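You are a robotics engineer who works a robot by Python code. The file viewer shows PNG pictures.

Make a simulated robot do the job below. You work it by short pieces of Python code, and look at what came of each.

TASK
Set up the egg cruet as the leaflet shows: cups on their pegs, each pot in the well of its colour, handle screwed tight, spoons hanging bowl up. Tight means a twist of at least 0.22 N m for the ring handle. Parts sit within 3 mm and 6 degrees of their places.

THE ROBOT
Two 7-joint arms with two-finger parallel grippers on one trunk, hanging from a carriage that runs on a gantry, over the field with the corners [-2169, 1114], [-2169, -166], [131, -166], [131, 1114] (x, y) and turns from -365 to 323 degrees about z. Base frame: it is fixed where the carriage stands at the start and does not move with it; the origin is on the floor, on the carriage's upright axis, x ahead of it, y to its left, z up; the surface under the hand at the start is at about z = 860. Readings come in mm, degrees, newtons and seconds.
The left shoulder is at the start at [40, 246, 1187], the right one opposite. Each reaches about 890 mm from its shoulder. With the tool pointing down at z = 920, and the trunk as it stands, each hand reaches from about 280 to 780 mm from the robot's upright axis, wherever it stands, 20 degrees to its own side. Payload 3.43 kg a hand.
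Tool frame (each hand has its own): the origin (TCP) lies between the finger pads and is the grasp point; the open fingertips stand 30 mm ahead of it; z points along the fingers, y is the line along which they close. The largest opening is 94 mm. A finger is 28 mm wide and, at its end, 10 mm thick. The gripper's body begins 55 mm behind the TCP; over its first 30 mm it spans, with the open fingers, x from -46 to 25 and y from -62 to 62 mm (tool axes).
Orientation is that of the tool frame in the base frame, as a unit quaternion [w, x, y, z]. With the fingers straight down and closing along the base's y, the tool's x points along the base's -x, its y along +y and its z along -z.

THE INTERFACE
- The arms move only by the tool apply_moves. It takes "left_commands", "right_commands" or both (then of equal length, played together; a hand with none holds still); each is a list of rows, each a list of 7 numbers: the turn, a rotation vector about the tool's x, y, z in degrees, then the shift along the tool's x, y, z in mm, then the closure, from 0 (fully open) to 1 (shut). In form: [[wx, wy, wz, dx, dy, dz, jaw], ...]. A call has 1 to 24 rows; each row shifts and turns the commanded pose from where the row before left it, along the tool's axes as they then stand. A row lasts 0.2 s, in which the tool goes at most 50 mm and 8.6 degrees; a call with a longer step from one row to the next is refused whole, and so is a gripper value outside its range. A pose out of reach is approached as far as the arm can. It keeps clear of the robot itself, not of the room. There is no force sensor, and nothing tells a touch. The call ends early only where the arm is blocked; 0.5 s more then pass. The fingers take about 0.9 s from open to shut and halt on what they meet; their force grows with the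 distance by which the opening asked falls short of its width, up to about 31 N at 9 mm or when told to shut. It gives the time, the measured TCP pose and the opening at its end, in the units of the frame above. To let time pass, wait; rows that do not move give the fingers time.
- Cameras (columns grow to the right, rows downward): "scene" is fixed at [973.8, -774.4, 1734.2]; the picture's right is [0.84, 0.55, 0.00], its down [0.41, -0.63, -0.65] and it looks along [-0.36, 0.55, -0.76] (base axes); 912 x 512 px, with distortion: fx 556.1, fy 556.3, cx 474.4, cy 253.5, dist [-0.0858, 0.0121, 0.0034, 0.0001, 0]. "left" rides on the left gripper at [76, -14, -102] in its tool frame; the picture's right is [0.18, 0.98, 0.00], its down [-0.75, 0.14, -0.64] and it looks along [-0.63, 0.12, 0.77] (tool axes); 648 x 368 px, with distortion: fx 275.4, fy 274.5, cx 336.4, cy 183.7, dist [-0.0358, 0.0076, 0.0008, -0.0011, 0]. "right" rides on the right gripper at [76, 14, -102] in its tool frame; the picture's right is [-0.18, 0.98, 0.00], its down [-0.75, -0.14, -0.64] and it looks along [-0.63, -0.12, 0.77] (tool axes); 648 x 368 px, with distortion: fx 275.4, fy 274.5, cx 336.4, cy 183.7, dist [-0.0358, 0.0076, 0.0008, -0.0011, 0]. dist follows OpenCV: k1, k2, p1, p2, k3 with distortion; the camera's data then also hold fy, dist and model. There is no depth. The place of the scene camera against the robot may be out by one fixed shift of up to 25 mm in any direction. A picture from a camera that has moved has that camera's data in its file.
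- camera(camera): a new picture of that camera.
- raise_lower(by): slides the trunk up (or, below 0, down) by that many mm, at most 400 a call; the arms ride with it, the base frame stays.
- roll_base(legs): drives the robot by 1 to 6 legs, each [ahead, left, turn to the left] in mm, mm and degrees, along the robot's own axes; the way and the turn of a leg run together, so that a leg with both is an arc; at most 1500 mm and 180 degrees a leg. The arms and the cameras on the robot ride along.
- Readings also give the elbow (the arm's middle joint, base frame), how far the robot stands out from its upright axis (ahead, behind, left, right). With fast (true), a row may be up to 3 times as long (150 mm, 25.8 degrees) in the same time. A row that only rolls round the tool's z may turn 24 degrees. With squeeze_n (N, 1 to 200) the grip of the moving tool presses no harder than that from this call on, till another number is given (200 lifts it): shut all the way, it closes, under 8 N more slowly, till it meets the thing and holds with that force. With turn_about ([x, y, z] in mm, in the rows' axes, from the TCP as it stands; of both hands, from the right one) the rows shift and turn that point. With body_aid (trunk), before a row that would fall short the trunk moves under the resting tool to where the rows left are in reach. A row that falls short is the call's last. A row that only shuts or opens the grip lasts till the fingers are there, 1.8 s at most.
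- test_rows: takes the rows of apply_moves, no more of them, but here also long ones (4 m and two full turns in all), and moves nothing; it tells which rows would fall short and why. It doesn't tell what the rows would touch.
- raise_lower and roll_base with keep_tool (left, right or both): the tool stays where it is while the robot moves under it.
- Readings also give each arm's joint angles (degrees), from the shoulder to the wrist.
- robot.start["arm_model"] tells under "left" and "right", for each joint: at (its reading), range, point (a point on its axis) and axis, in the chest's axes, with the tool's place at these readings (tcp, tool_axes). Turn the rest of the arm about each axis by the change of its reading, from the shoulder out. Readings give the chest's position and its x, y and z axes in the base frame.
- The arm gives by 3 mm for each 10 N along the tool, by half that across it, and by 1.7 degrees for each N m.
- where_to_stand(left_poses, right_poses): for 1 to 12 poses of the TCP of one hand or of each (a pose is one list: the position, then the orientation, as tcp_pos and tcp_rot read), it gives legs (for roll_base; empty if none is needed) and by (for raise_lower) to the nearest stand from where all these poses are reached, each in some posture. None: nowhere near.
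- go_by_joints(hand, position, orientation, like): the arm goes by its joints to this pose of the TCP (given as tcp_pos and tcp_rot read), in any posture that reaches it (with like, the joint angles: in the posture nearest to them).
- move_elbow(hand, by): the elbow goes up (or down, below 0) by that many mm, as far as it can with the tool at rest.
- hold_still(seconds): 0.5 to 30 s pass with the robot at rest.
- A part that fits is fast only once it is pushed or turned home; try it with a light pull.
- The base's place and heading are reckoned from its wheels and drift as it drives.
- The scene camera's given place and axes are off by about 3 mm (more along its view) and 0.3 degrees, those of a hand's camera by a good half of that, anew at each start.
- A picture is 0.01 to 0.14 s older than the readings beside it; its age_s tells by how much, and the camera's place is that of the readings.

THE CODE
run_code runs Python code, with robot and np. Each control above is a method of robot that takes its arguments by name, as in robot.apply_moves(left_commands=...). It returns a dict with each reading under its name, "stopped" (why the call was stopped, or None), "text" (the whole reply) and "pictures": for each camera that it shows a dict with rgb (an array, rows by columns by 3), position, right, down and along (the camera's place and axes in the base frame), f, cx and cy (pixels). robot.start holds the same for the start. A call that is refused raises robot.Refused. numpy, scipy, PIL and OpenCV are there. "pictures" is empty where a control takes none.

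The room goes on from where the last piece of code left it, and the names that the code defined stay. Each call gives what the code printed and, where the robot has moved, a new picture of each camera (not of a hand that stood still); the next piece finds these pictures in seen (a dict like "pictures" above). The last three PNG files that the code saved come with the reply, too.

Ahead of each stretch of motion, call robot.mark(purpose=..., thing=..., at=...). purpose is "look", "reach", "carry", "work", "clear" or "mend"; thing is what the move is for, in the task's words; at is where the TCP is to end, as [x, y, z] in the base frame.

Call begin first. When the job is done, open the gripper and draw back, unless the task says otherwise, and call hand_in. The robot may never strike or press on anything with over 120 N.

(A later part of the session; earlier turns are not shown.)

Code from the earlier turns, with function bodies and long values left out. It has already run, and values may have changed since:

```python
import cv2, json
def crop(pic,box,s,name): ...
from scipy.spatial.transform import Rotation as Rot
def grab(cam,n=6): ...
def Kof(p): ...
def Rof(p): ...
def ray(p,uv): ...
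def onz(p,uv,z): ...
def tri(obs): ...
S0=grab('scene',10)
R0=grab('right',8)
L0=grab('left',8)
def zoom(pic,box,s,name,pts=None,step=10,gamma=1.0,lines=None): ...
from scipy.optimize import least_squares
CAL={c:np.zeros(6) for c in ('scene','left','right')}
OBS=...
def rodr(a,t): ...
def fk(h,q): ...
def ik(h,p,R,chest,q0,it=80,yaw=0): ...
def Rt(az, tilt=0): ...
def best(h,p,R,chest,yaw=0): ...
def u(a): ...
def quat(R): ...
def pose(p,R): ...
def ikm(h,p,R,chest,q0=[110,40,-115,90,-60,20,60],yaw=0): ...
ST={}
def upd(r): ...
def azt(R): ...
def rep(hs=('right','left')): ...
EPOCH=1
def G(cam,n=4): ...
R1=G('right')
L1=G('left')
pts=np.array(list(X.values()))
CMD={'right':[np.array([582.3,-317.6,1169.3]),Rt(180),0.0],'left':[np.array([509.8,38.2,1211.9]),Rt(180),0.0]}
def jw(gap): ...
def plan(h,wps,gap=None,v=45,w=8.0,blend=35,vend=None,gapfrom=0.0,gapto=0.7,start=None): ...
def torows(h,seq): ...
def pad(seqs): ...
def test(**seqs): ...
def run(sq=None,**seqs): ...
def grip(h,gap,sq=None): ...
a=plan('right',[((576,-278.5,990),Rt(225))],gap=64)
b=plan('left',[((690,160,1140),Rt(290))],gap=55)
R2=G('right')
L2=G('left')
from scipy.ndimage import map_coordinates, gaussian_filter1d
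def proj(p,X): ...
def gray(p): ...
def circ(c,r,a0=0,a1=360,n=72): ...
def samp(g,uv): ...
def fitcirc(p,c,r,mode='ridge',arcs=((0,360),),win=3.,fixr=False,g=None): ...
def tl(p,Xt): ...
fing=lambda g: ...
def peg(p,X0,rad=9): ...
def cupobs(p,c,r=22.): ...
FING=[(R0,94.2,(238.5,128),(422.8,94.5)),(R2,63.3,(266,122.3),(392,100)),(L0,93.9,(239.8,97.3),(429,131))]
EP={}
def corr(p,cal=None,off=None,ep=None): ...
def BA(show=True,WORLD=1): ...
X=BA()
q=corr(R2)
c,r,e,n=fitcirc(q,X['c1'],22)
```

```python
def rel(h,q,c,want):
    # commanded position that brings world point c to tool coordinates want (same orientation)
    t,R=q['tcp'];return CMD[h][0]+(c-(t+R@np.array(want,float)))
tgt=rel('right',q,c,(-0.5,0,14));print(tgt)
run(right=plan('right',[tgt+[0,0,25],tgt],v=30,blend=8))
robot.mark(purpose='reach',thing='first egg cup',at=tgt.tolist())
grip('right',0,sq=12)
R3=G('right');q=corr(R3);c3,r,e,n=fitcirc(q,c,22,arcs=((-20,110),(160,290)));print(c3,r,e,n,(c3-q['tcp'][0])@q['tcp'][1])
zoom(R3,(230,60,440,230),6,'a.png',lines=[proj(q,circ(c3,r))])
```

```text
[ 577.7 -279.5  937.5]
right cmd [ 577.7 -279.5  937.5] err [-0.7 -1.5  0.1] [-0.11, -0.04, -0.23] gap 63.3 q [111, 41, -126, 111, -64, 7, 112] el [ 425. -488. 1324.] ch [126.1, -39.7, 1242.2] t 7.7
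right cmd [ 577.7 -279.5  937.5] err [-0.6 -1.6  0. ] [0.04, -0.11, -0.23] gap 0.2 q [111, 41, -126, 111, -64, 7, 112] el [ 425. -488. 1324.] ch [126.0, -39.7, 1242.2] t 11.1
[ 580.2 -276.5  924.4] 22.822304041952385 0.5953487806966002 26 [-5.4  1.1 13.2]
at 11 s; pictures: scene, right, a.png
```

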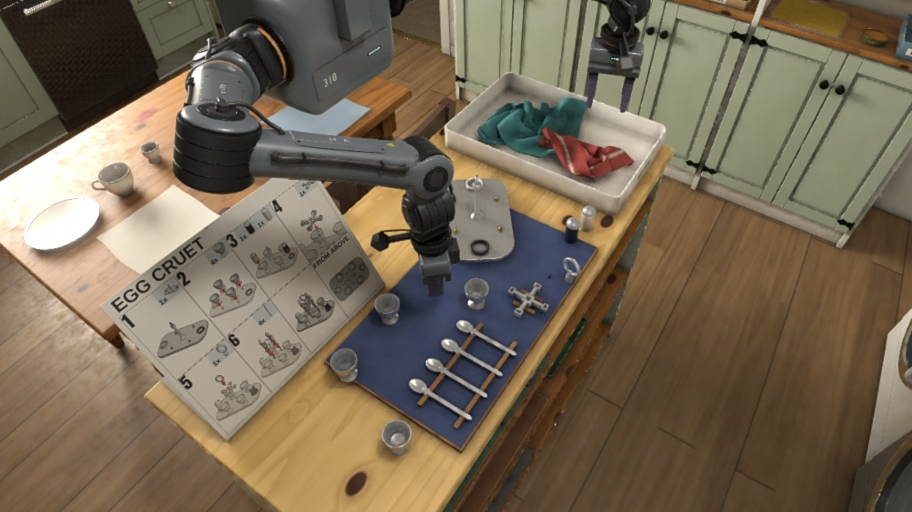

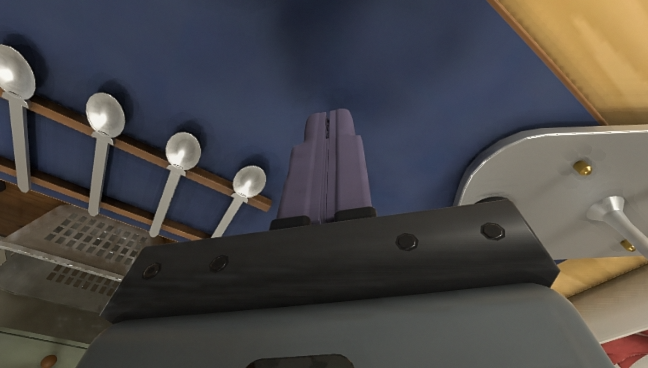

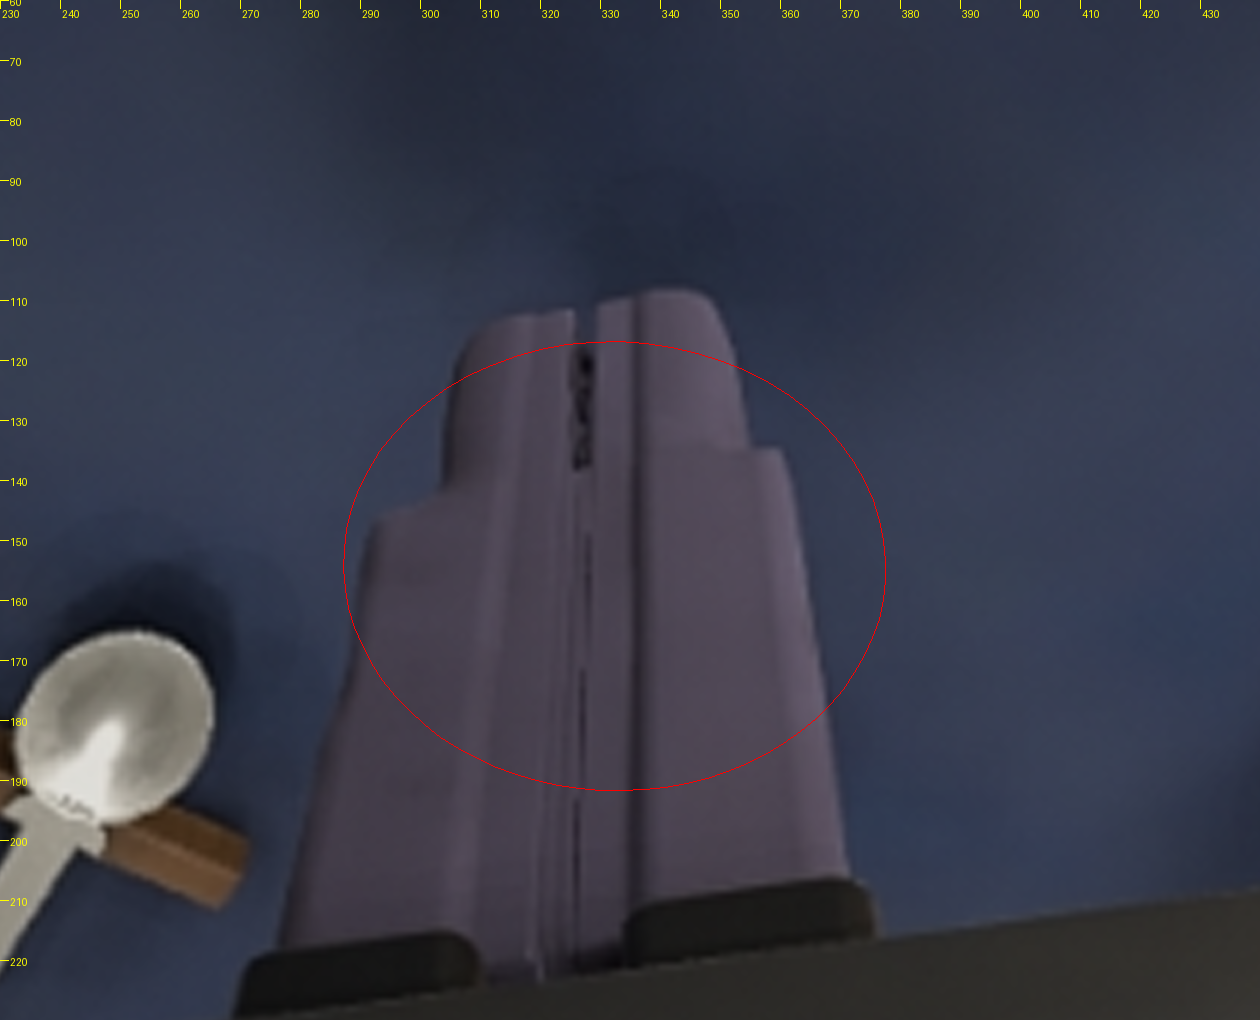

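```python
S1=G('scene');q=corr(S1)
c0=onz(q,[(476,288)],924.4)[0];c1n,r,e,n=fitcirc(q,c0,21.5,win=4);print(c1n,r,e,c1n-X['c1'])
q=corr(R3)
print(ST['r']['text'])
pts=np.array(list(X.values()))
zoom(R3,(0,30,330,250),4.5,'a.png',pts=proj(q,pts))
zoom(R3,(430,100,648,280),6,'b.png',pts=proj(q,pts))
zoom(S1,(360,200,500,330),10,'c.png',pts=proj(corr(S1),np.r_[tl(q,[(14,-10,30),(-14,-10,30),(0,0,0)]),circ(X['c1'],22,n=24)]))
```

```text
[ 641.7 -238.3  924.4] 21.12846294663578 0.3562767809668017 [61.7 38.3  0. ]
time: 11.1
left_tcp_pos: [690.2, 159.5, 1138.7]
left_tcp_rot: [-0.002, 0.819, -0.574, 0.0]
left_finger_gap: 54.9
left_joint angles: [131.0, 20.4, -131.7, 82.8, -70.6, 40.5, -104.7]
left_elbow: [423.5, 299.8, 1437.8]
right_tcp_pos: [577.1, -281.1, 937.5]
right_tcp_rot: [0.001, -0.381, 0.925, 0.0]
right_finger_gap: 0.2
right_joint angles: [111.4, 41.1, -126.4, 111.4, -64.1, 7.1, 111.8]
right_elbow: [425.2, -488.2, 1324.2]
right joints allow a turn about the tool's z of: [60.0, -290.0]
trunk travel left (down, up): [-554.0, 227.0]
robot x, y, heading: [127.5, -41.1, -0.2]
stands out: [627.0, 94.0, 426.0, 531.0]
chest position: [126.0, -39.7, 1242.2]
chest axes: [[1.0, -0.001, 0.0], [0.001, 1.0, 0.0], [0.0, 0.0, 1.0]]
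at 11 s; pictures: a.png, b.png, c.png
```

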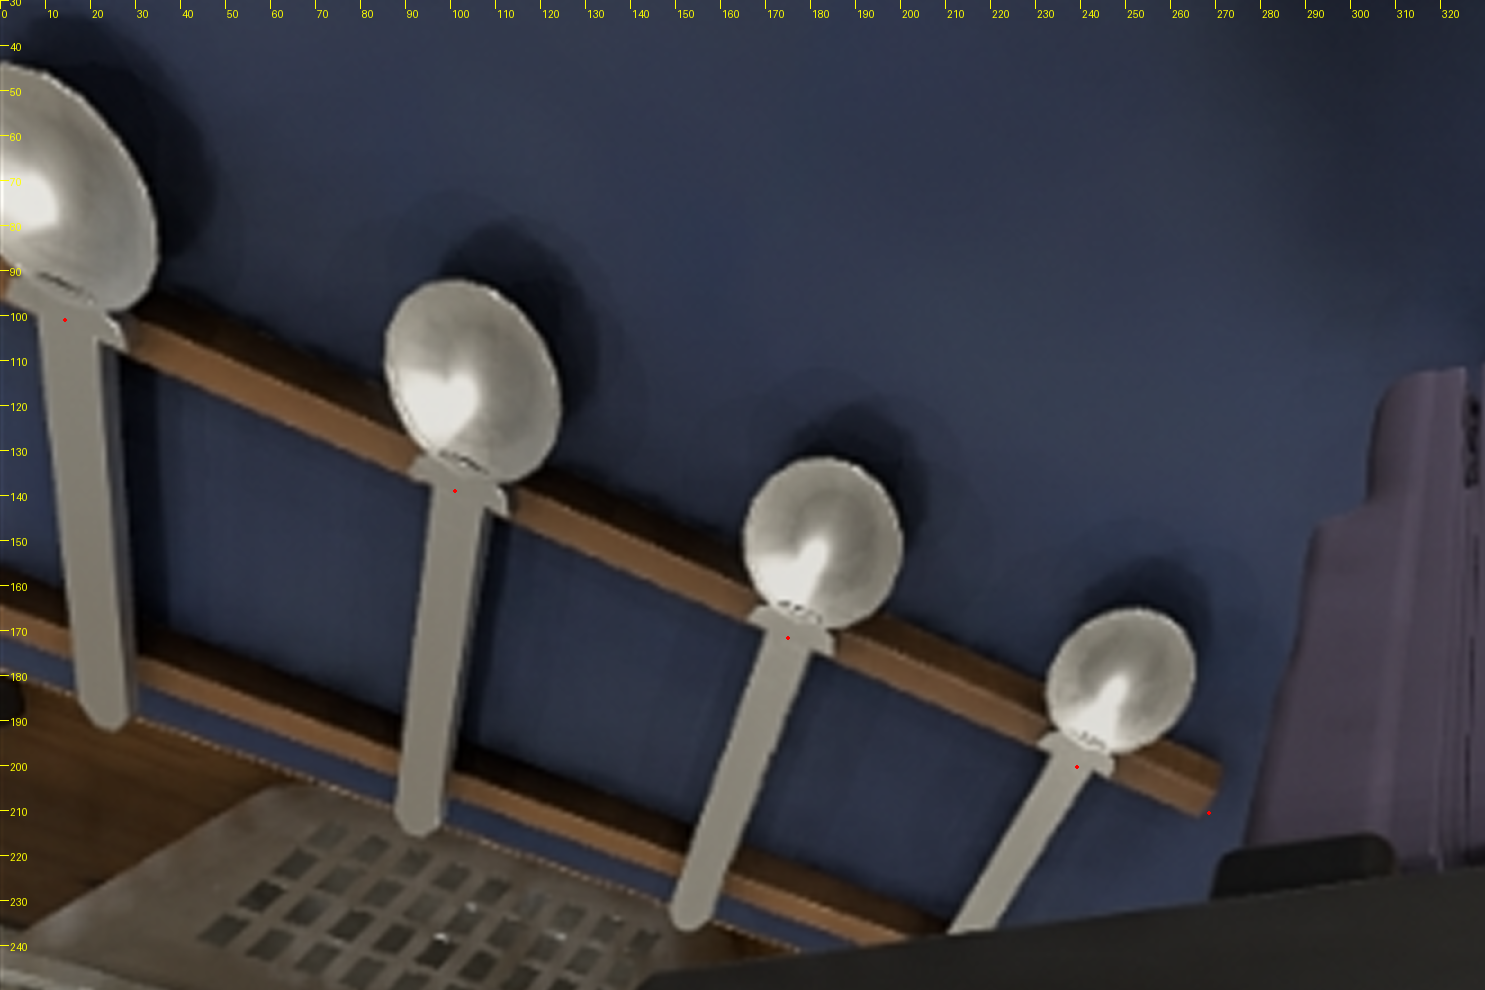

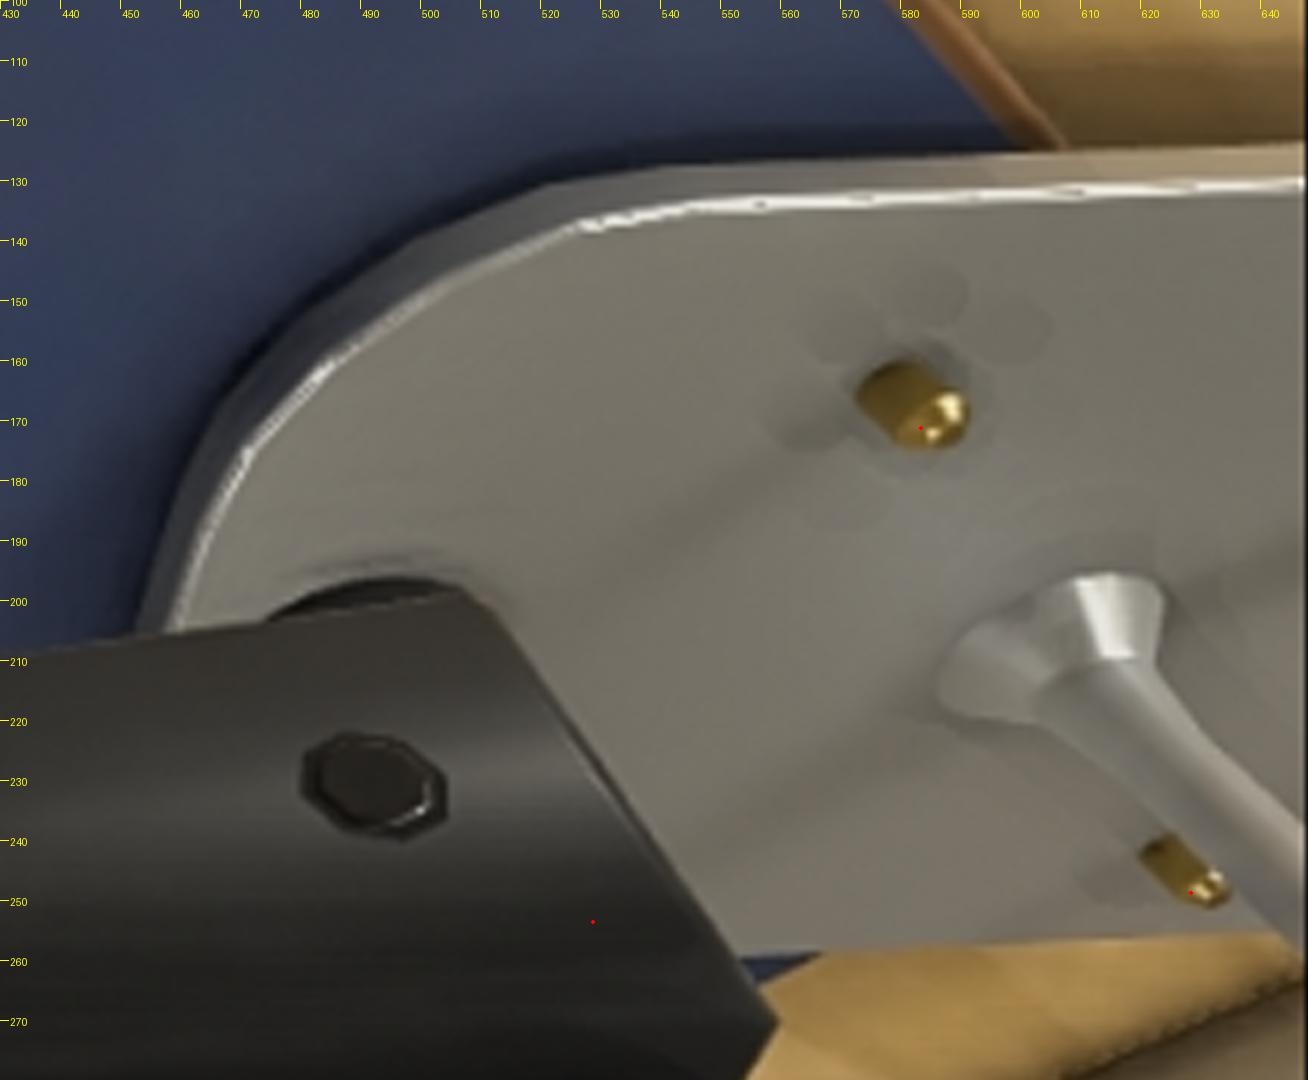

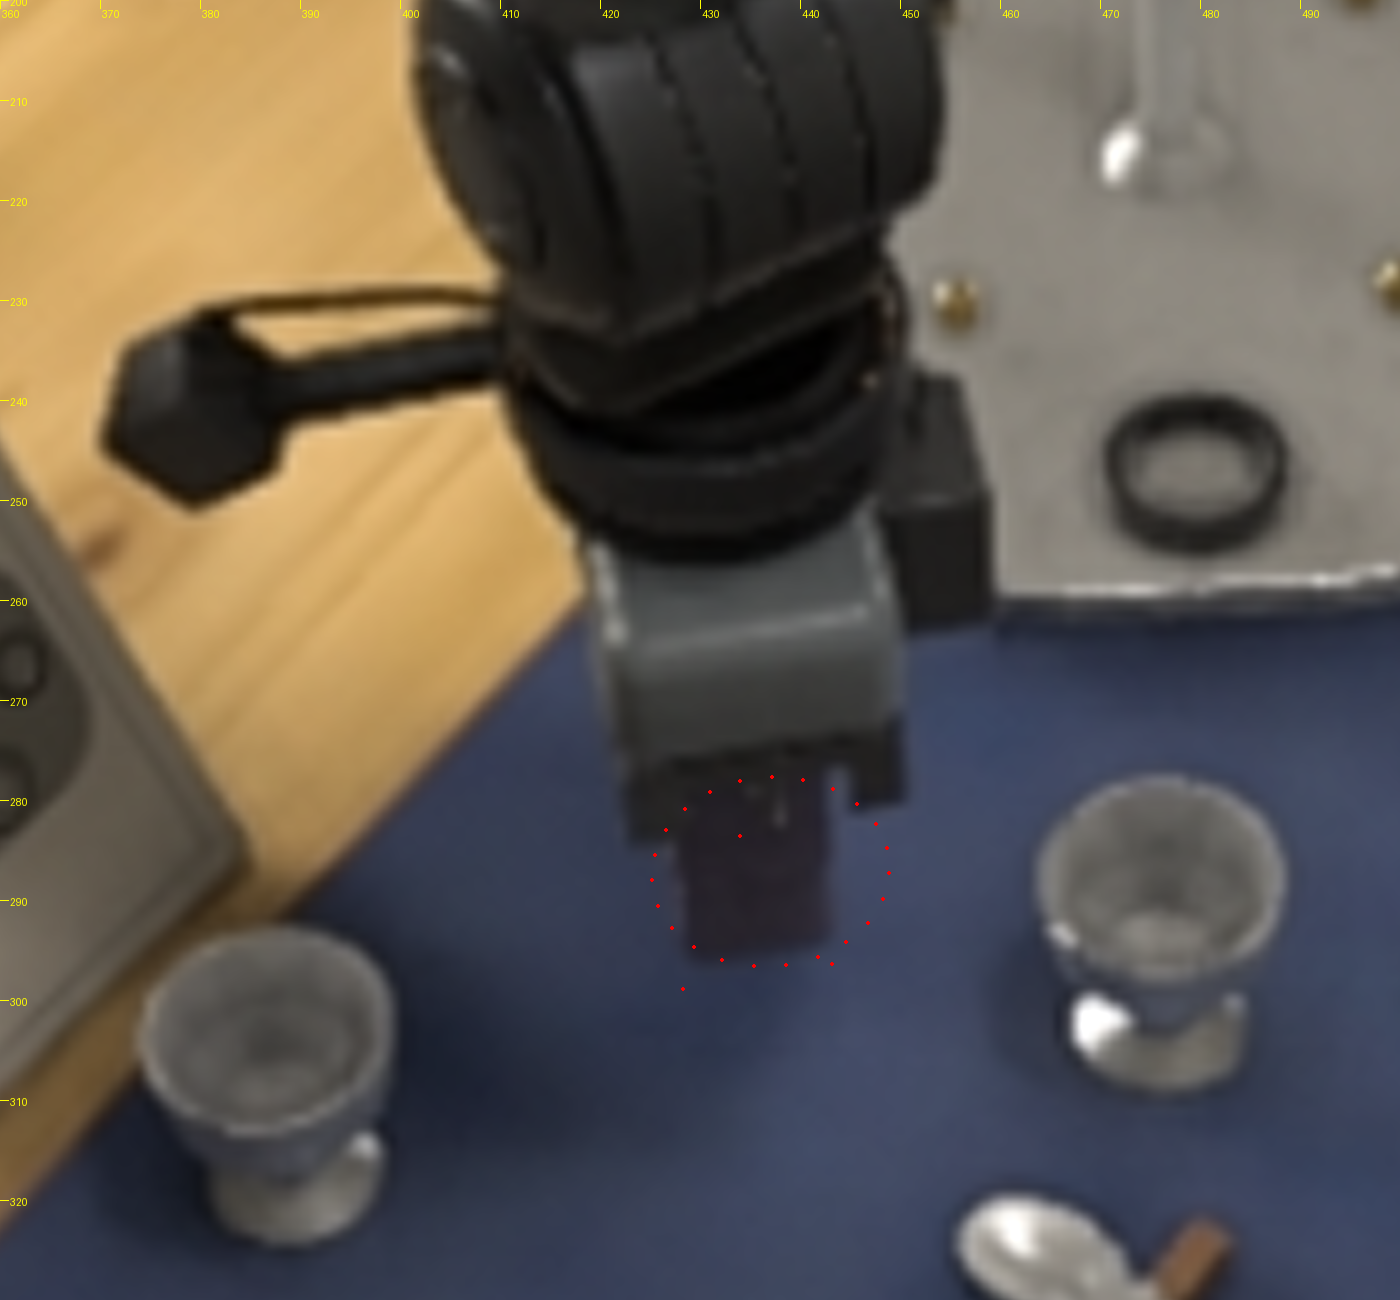

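```python
MOUNT={}
for h,ps in (('right',(R0,R1,R2,R3)),('left',(L0,L1,L2))):
    tt=np.array([(p['position']-p['tcp'][0])@p['tcp'][1] for p in ps]);RR=Rot.from_matrix([p['tcp'][1].T@Rof(p).T for p in ps]).mean().as_matrix()
    print(h,tt,np.round(RR.T,4).tolist());MOUNT[h]=(tt.mean(0),RR)
def rebase(p,pos,R):
    h=p['cam'];p['read']=p['tcp'];p['tcp']=(np.array(pos,float),R.copy());t,RR=MOUNT[h]
    p['position']=pos+R@t;p['right'],p['down'],p['along']=(R@RR).T;p.pop('off',None)
def G(cam,n=3):
    p=grab(cam,n);p['cam']=cam;p['ep']=EPOCH if cam!='left' else EPOCH+100
    if cam!='scene': p['tcp']=ST[cam];rebase(p,CMD[cam][0],CMD[cam][1])
    return p
rebase(R1,np.array([582.3,-317.6,1169.3]),Rt(180));rebase(R2,np.array([576,-278.5,990]),Rt(225));rebase(R3,CMD['right'][0],Rt(225))
rebase(L1,np.array([509.8,38.2,1211.9]),Rt(180));rebase(L2,CMD['left'][0],Rt(290));L1['ep']=L2['ep']=101
for n in ('pB','pC'): OBS[n]+=[(R3,peg(R3,X[n],7))]
for n,uv in (('s1',(239.3,197.5)),('s2',(175.7,169.5)),('s3',(102.3,136.8)),('s4',(15,99))): OBS[n]+=[(R3,uv)]
FING.append((R3,0.2-1,(325.5,111.3),(329.5,110.5)))
X=BA()
q=corr(S1);c1n,r,e,n=fitcirc(q,c1n,21.5,win=4);c1o=fitcirc(corr(S0),X['c1'],21.5,win=4)[0];c1n=c1n+X['c1']-c1o;print(c1n)
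```

```text
right [[  75.1   13.4 -102.1]
 [  76.9   15.2 -102. ]
 [  78.6   13.5 -101.5]
 [  75.1   15.2 -100.8]] [[-0.1841, 0.9829, -0.0007], [-0.7541, -0.1417, -0.6413], [-0.6304, -0.1175, 0.7673]]
left [[  76.8  -14.1 -101.9]
 [  76.5  -13.1 -102.9]
 [  74.4  -14.9 -103.3]] [[0.184, 0.9829, -0.0006], [-0.7536, 0.1407, -0.6421], [-0.6311, 0.1186, 0.7666]]
scene [0.01, -0.16, -0.04, 12.64, -9.73, -2.97] [0.2, 0.2, 0.17, 4.22, 4.07, 3.99]
left [-0.06, -0.24, -0.24, 1.96, 0.15, 3.0] [0.14, 0.12, 0.12, 0.5, 1.29, 1.45]
right [0.01, 0.03, 0.09, 1.94, 2.53, -0.33] [0.13, 0.14, 0.12, 0.42, 1.29, 1.42]
ep {0: array([-0.9, -0.5,  0.1]), 101: array([-1.7,  0.5,  0. ]), -1: None} finger [ 0.3 -1.5  2.9] [1.  1.9 0.5]
left [ 384.1   79.2 1157.2] [-0.04, -0.05, -0.01, 0.02, 0.12, 0.74]
right [ 456.  -277.3 1114.5] [0.02, 0.02, 0.04, -0.09, -0.15, -0.79]
left [ 509.8   38.2 1211.9] [-0.02, 0.04, 0.01, -0.14, -0.18, -0.38]
right [ 576.  -278.5  990. ] [-0.02, -0.01, -0.06, 0.29, 0.49, 0.15]
right [ 577.7 -279.5  937.5] [0.02, -0.01, -0.01, -0.07, 0.15, 0.32]
right [ 582.3 -317.6 1169.3] [-0.03, 0.0, -0.0, -0.06, -0.71, -0.03]
left [ 690.  160. 1140.] [0.02, -0.01, -0.01, 0.03, 0.21, -0.06]
pA [453.  -40.5 889. ] [[0.2, -0.0], [-0.1, -0.1]]
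pB [528.1  15.8 889.5] [[0.0, -0.1], [0.0, 0.0], [-0.0, 0.0], [0.0, 0.0], [-0.2, -0.1], [0.2, 0.0]]
pC [ 508.6 -115.9  890.9] [[-0.1, 0.0], [-0.2, -0.3], [-0.0, 0.1], [0.0, -0.2], [0.2, 0.3], [-0.2, 0.1]]
pD [584.2 -59.7 891.2] [[-0.1, -0.0], [-0.0, 0.2], [0.1, -0.1]]
s1 [ 673.1 -301.1  887.1] [[0.0, -0.1], [-0.4, 0.4], [0.2, -0.4], [-0.2, 0.0], [0.2, 0.1]]
s2 [ 673.5 -348.8  886.4] [[0.4, -0.2], [-0.2, 0.1], [0.0, -0.2], [-0.2, -0.0], [-0.1, -0.0], [0.1, 0.0]]
s3 [ 673.7 -396.5  885.8] [[0.5, -0.2], [0.1, -0.1], [0.1, -0.1], [-0.2, -0.1], [-0.2, -0.0]]
s4 [ 674.  -443.8  885.8] [[-0.1, 0.3], [0.6, -0.0], [-0.4, 0.1], [0.3, -0.0], [-0.0, -0.1]]
k1 [680.5  67.4 863.8] [[0.1, 0.1], [0.0, 0.0], [-0.0, 0.2], [-0.0, -0.3]]
k2 [756.  112.  863.7] [[-0.3, 0.2], [0.7, 0.2], [-0.4, 0.0]]
mc [ 481.5 -493.7  873.5] [[0.2, 0.0], [-0.1, -0.1]]
c1 [ 579.4 -277.7  923.7] [[-0.4, -0.1], [-0.3, -0.1], [0.2, 0.3], [-0.2, -0.1], [0.1, 0.3], [0.1, 0.0]]
c2 [ 523.3 -357.1  923.8] [[0.1, -0.0], [-0.1, -0.0]]
c3 [ 536.6 -489.5  924.3] [[-0.3, -0.0], [0.4, 0.0], [-0.2, 0.0]]
tip [517.  -49.1 999. ] [[0.0, -0.1], [-0.0, -0.0]]
car [ 722.4 -186.2  892.9] [[-0.1, 0.1], [0.1, 0.1]]
wW [458.6  29.5 891.5] [[-0.2, 0.0], [-0.0, 0.1], [-0.1, 0.0]]
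rail [ 675.9 -276.   882.1] [[0.3, 0.3], [0.1, -0.3], [-0.5, 0.2], [0.2, -0.1]]
salt [724.1  69.6 921.3] [[-0.0, -0.0], [-0.0, 0.0]]
k3 [ 667.2 -623.6  864.1] [[-0.2, -0.0], [0.2, 0.1]]
pep [716.    8.6 933.1] [[0.0, 0.0], [0.0, -0.1]]
corn [ 727.2 -106.4  878.1] [[-0.0, 0.0], [0.0, 0.0]]
[ 640.4 -239.8  924.4]
at 11 s; pictures: none, as the robot has not moved
```

```python
robot.mark(purpose='mend',thing='first egg cup, slid out of the first grip',at=[640,-240,927])
p0=CMD['right'][0]
run(right=plan('right',[p0+[8,5,32],(640.4,-239.8,970)],gap=66,v=22,blend=15,gapto=0.6))
def cupin(p,c,r0=21.9,arcs=((0,360),),win=4):
    # rim of known radius: gives depth too
    q=corr(p);c,r,e,n=fitcirc(q,c,r0,win=win,arcs=arcs);c2=q['position']+(c-q['position'])*r0/r
    print('rim',c,'r',round(r,2),'e',round(e,2),n,'tool',(c-q['tcp'][0])@q['tcp'][1],'by radius',(c2-q['tcp'][0])@q['tcp'][1]);return q,c,r
R4=G('right');q,c,r=cupin(R4,(640.4,-239.8,923.8))
zoom(R4,(230,50,440,220),6,'a.png',lines=[proj(q,circ(c,r))])
```

```text
right cmd [ 640.4 -239.8  970. ] err [ 1.4 -0.8  0.8] [-0.04, 0.11, -0.08] gap 66.2 q [112, 31, -123, 97, -66, 16, 110] el [ 455. -438. 1340.] ch [126.5, -40.3, 1240.0] t 12.8
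rim [ 640.3 -239.3  923.8] r 21.9 e 0.1 84 tool [-0.3  0.4 46.2] by radius [-0.3  0.4 46.2]
at 13 s; pictures: scene, right, a.png
```

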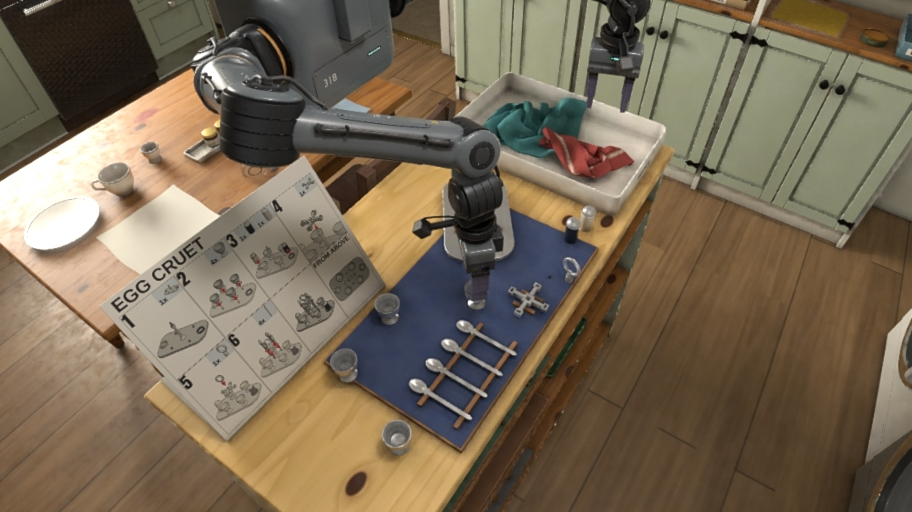

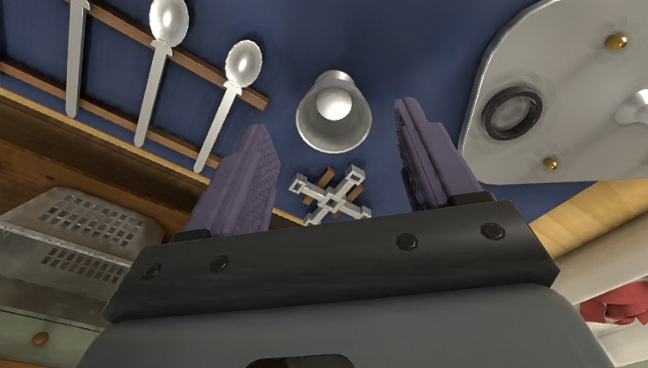

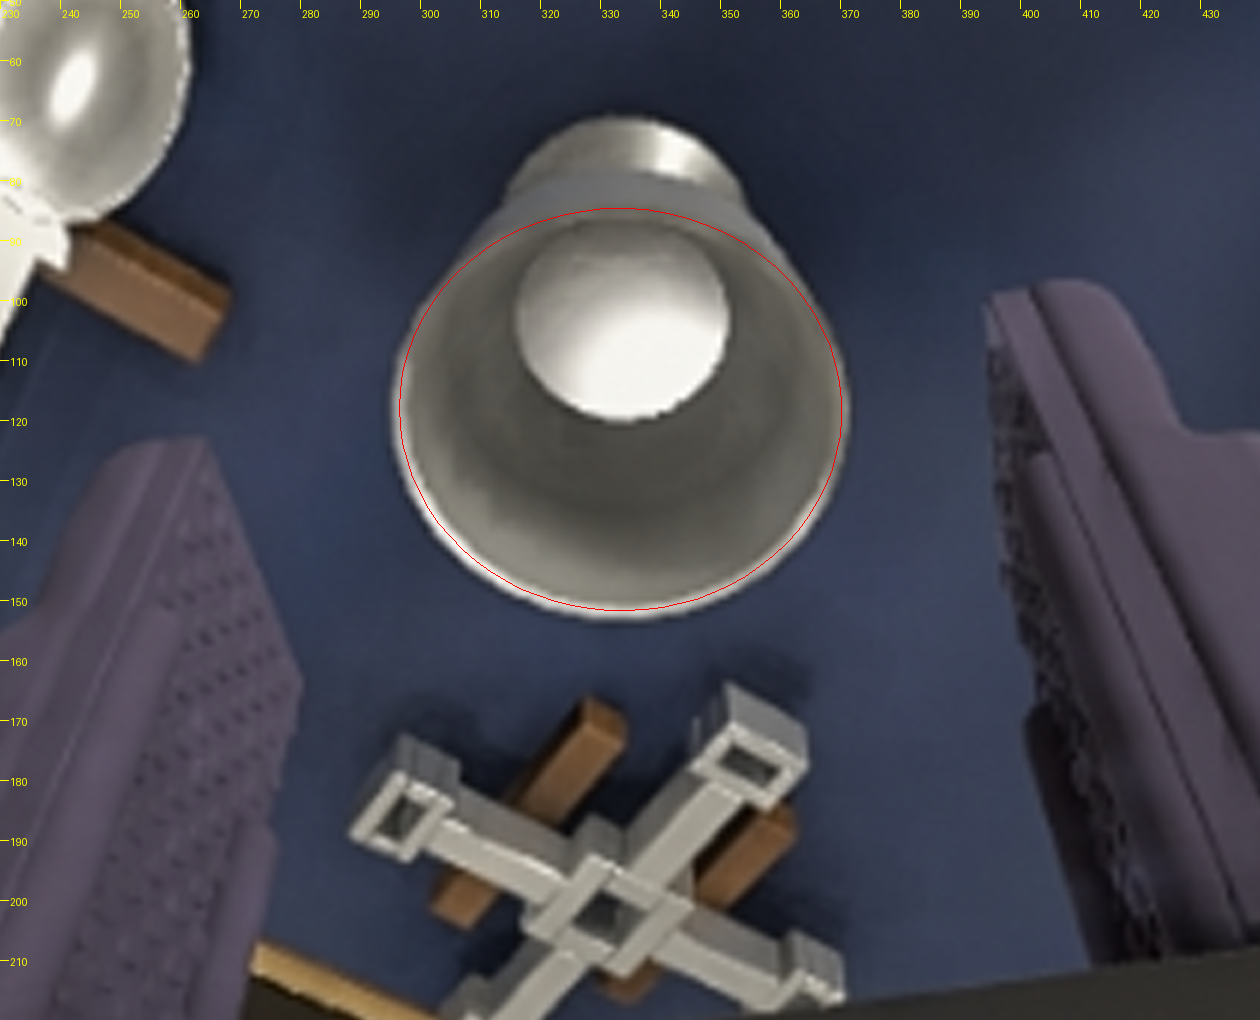

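```python
tgt=rel('right',q,c,(0,0,2));print(tgt)
run(right=plan('right',[tgt],gap=56,v=28,gapto=0.5),sq=7)
R5a=G('right',1);cupin(R5a,c,arcs=((-10,100),(170,280)))
grip('right',41)
R5=G('right');q,c5,r=cupin(R5,c,arcs=((-10,100),(170,280)))
zoom(R5,(230,70,440,230),6,'a.png',lines=[proj(q,circ(c5,r))])
```

```text
[ 640.3 -239.3  925.8]
right cmd [ 640.3 -239.3  925.8] err [ 1.6 -1.5 -0.7] [-0.09, 0.21, -0.08] gap 57.2 q [107, 30, -126, 96, -62, 13, 109] el [ 464. -432. 1314.] ch [126.5, -40.3, 1239.5] t 13.9
rim [ 639.7 -239.6  923.8] r 22.43 e 0.1 55 tool [0.6 0.2 2. ] by radius [ 2.3  0.6 -0.5]
right cmd [ 640.3 -239.3  925.8] err [ 1.6 -1.6 -0.7] [0.06, 0.15, -0.08] gap 45.3 q [107, 30, -126, 96, -62, 13, 109] el [ 464. -432. 1314.] ch [126.5, -40.3, 1239.5] t 15.3
rim [ 639.3 -239.3  923.8] r 22.4 e 0.1 48 tool [0.7 0.7 2. ] by radius [ 2.3  1.1 -0.4]
at 15 s; pictures: scene, right, a.png
```

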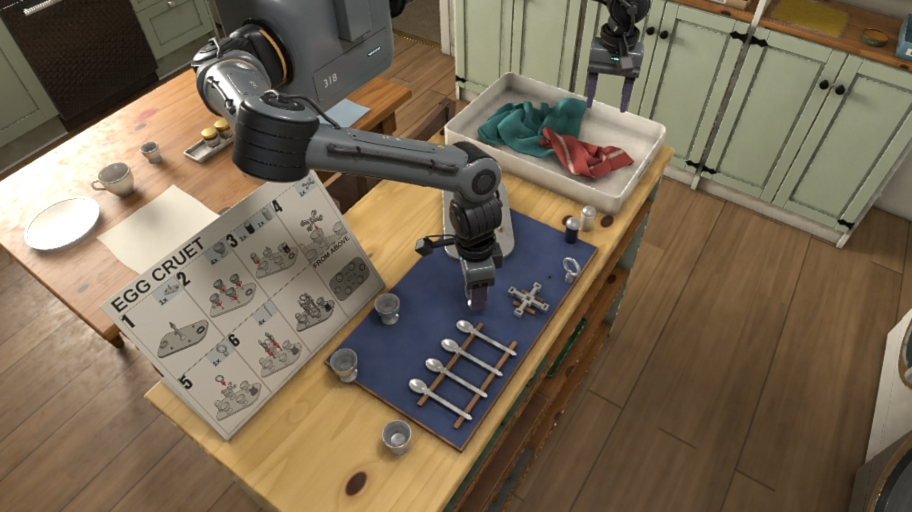

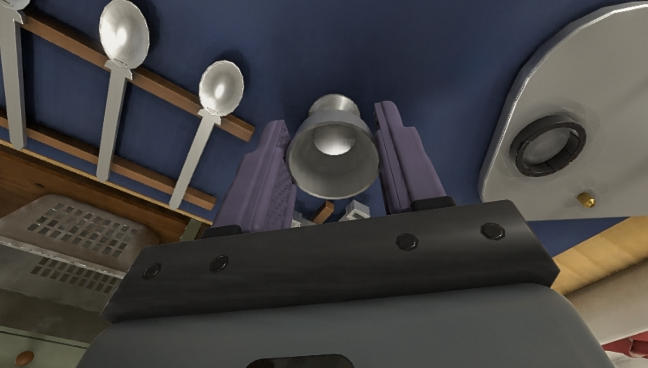

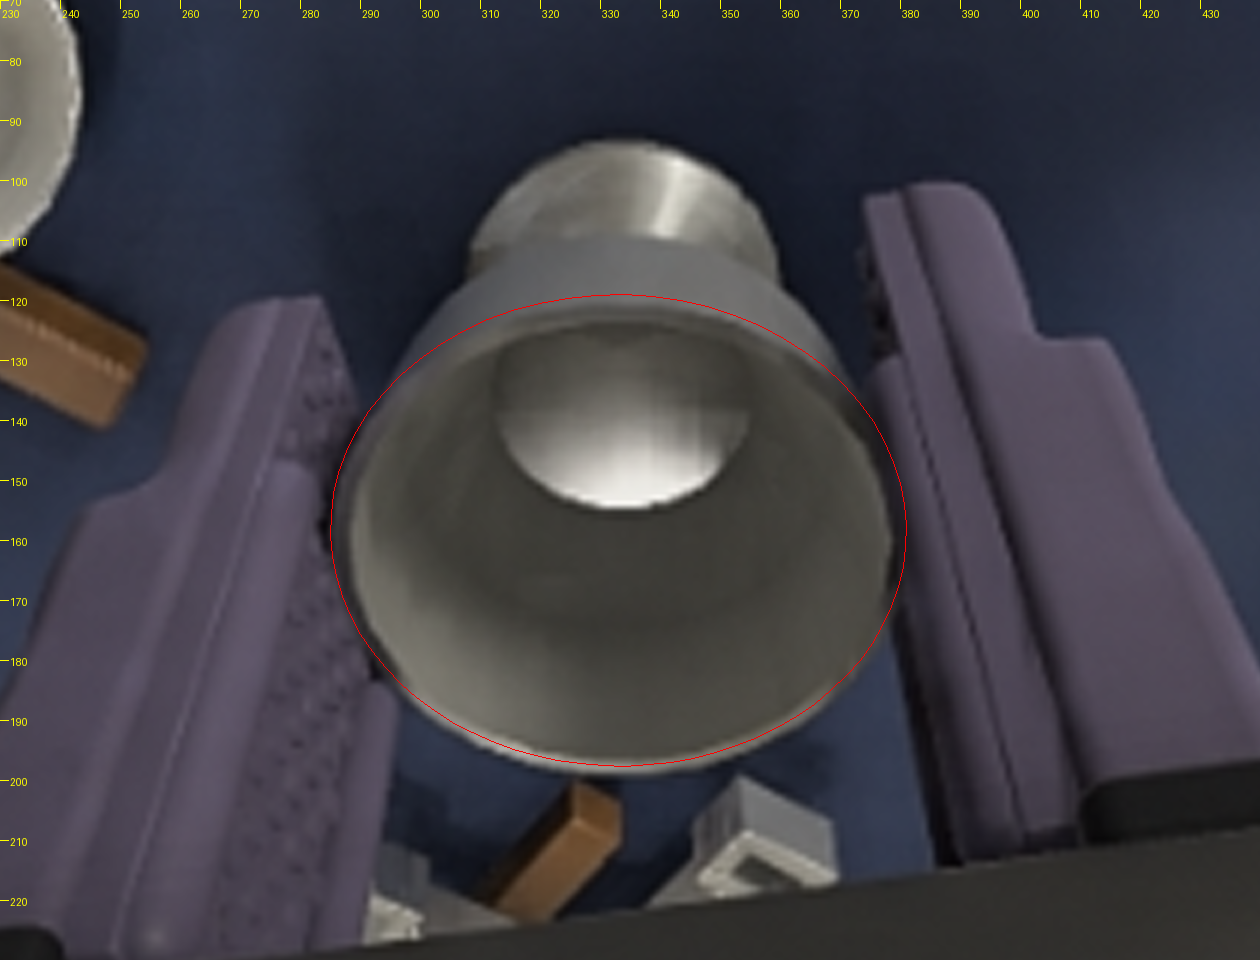

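```python
robot.mark(purpose='carry',thing='first egg cup onto its peg',at=[508.6,-115.9,938])
p0=CMD['right'][0]
run(right=plan('right',[p0+[0,0,35],(590,-195,1000),(509.6,-115.9,1000)],v=40,blend=25))
R6=G('right');q=corr(R6)
zoom(R6,(230,50,440,230),6,'a.png',pts=proj(q,np.array(list(X.values()))))
zoom(R6,(380,0,648,230),5,'b.png',pts=proj(q,np.array(list(X.values()))))
zoom(R5,(470,80,648,230),8,'c.png',pts=proj(corr(R5),np.array(list(X.values()))))
```

```text
right cmd [ 509.6 -115.9 1000. ] err [ 0.1 -0.3  0.3] [-0.04, 0.11, -0.08] gap 45.3 q [113, 22, -112, 120, -69, 13, 142] el [ 467. -387. 1358.] ch [125.5, -40.3, 1241.4] t 17.3
at 17 s; pictures: scene, right, a.png, b.png, c.png
```

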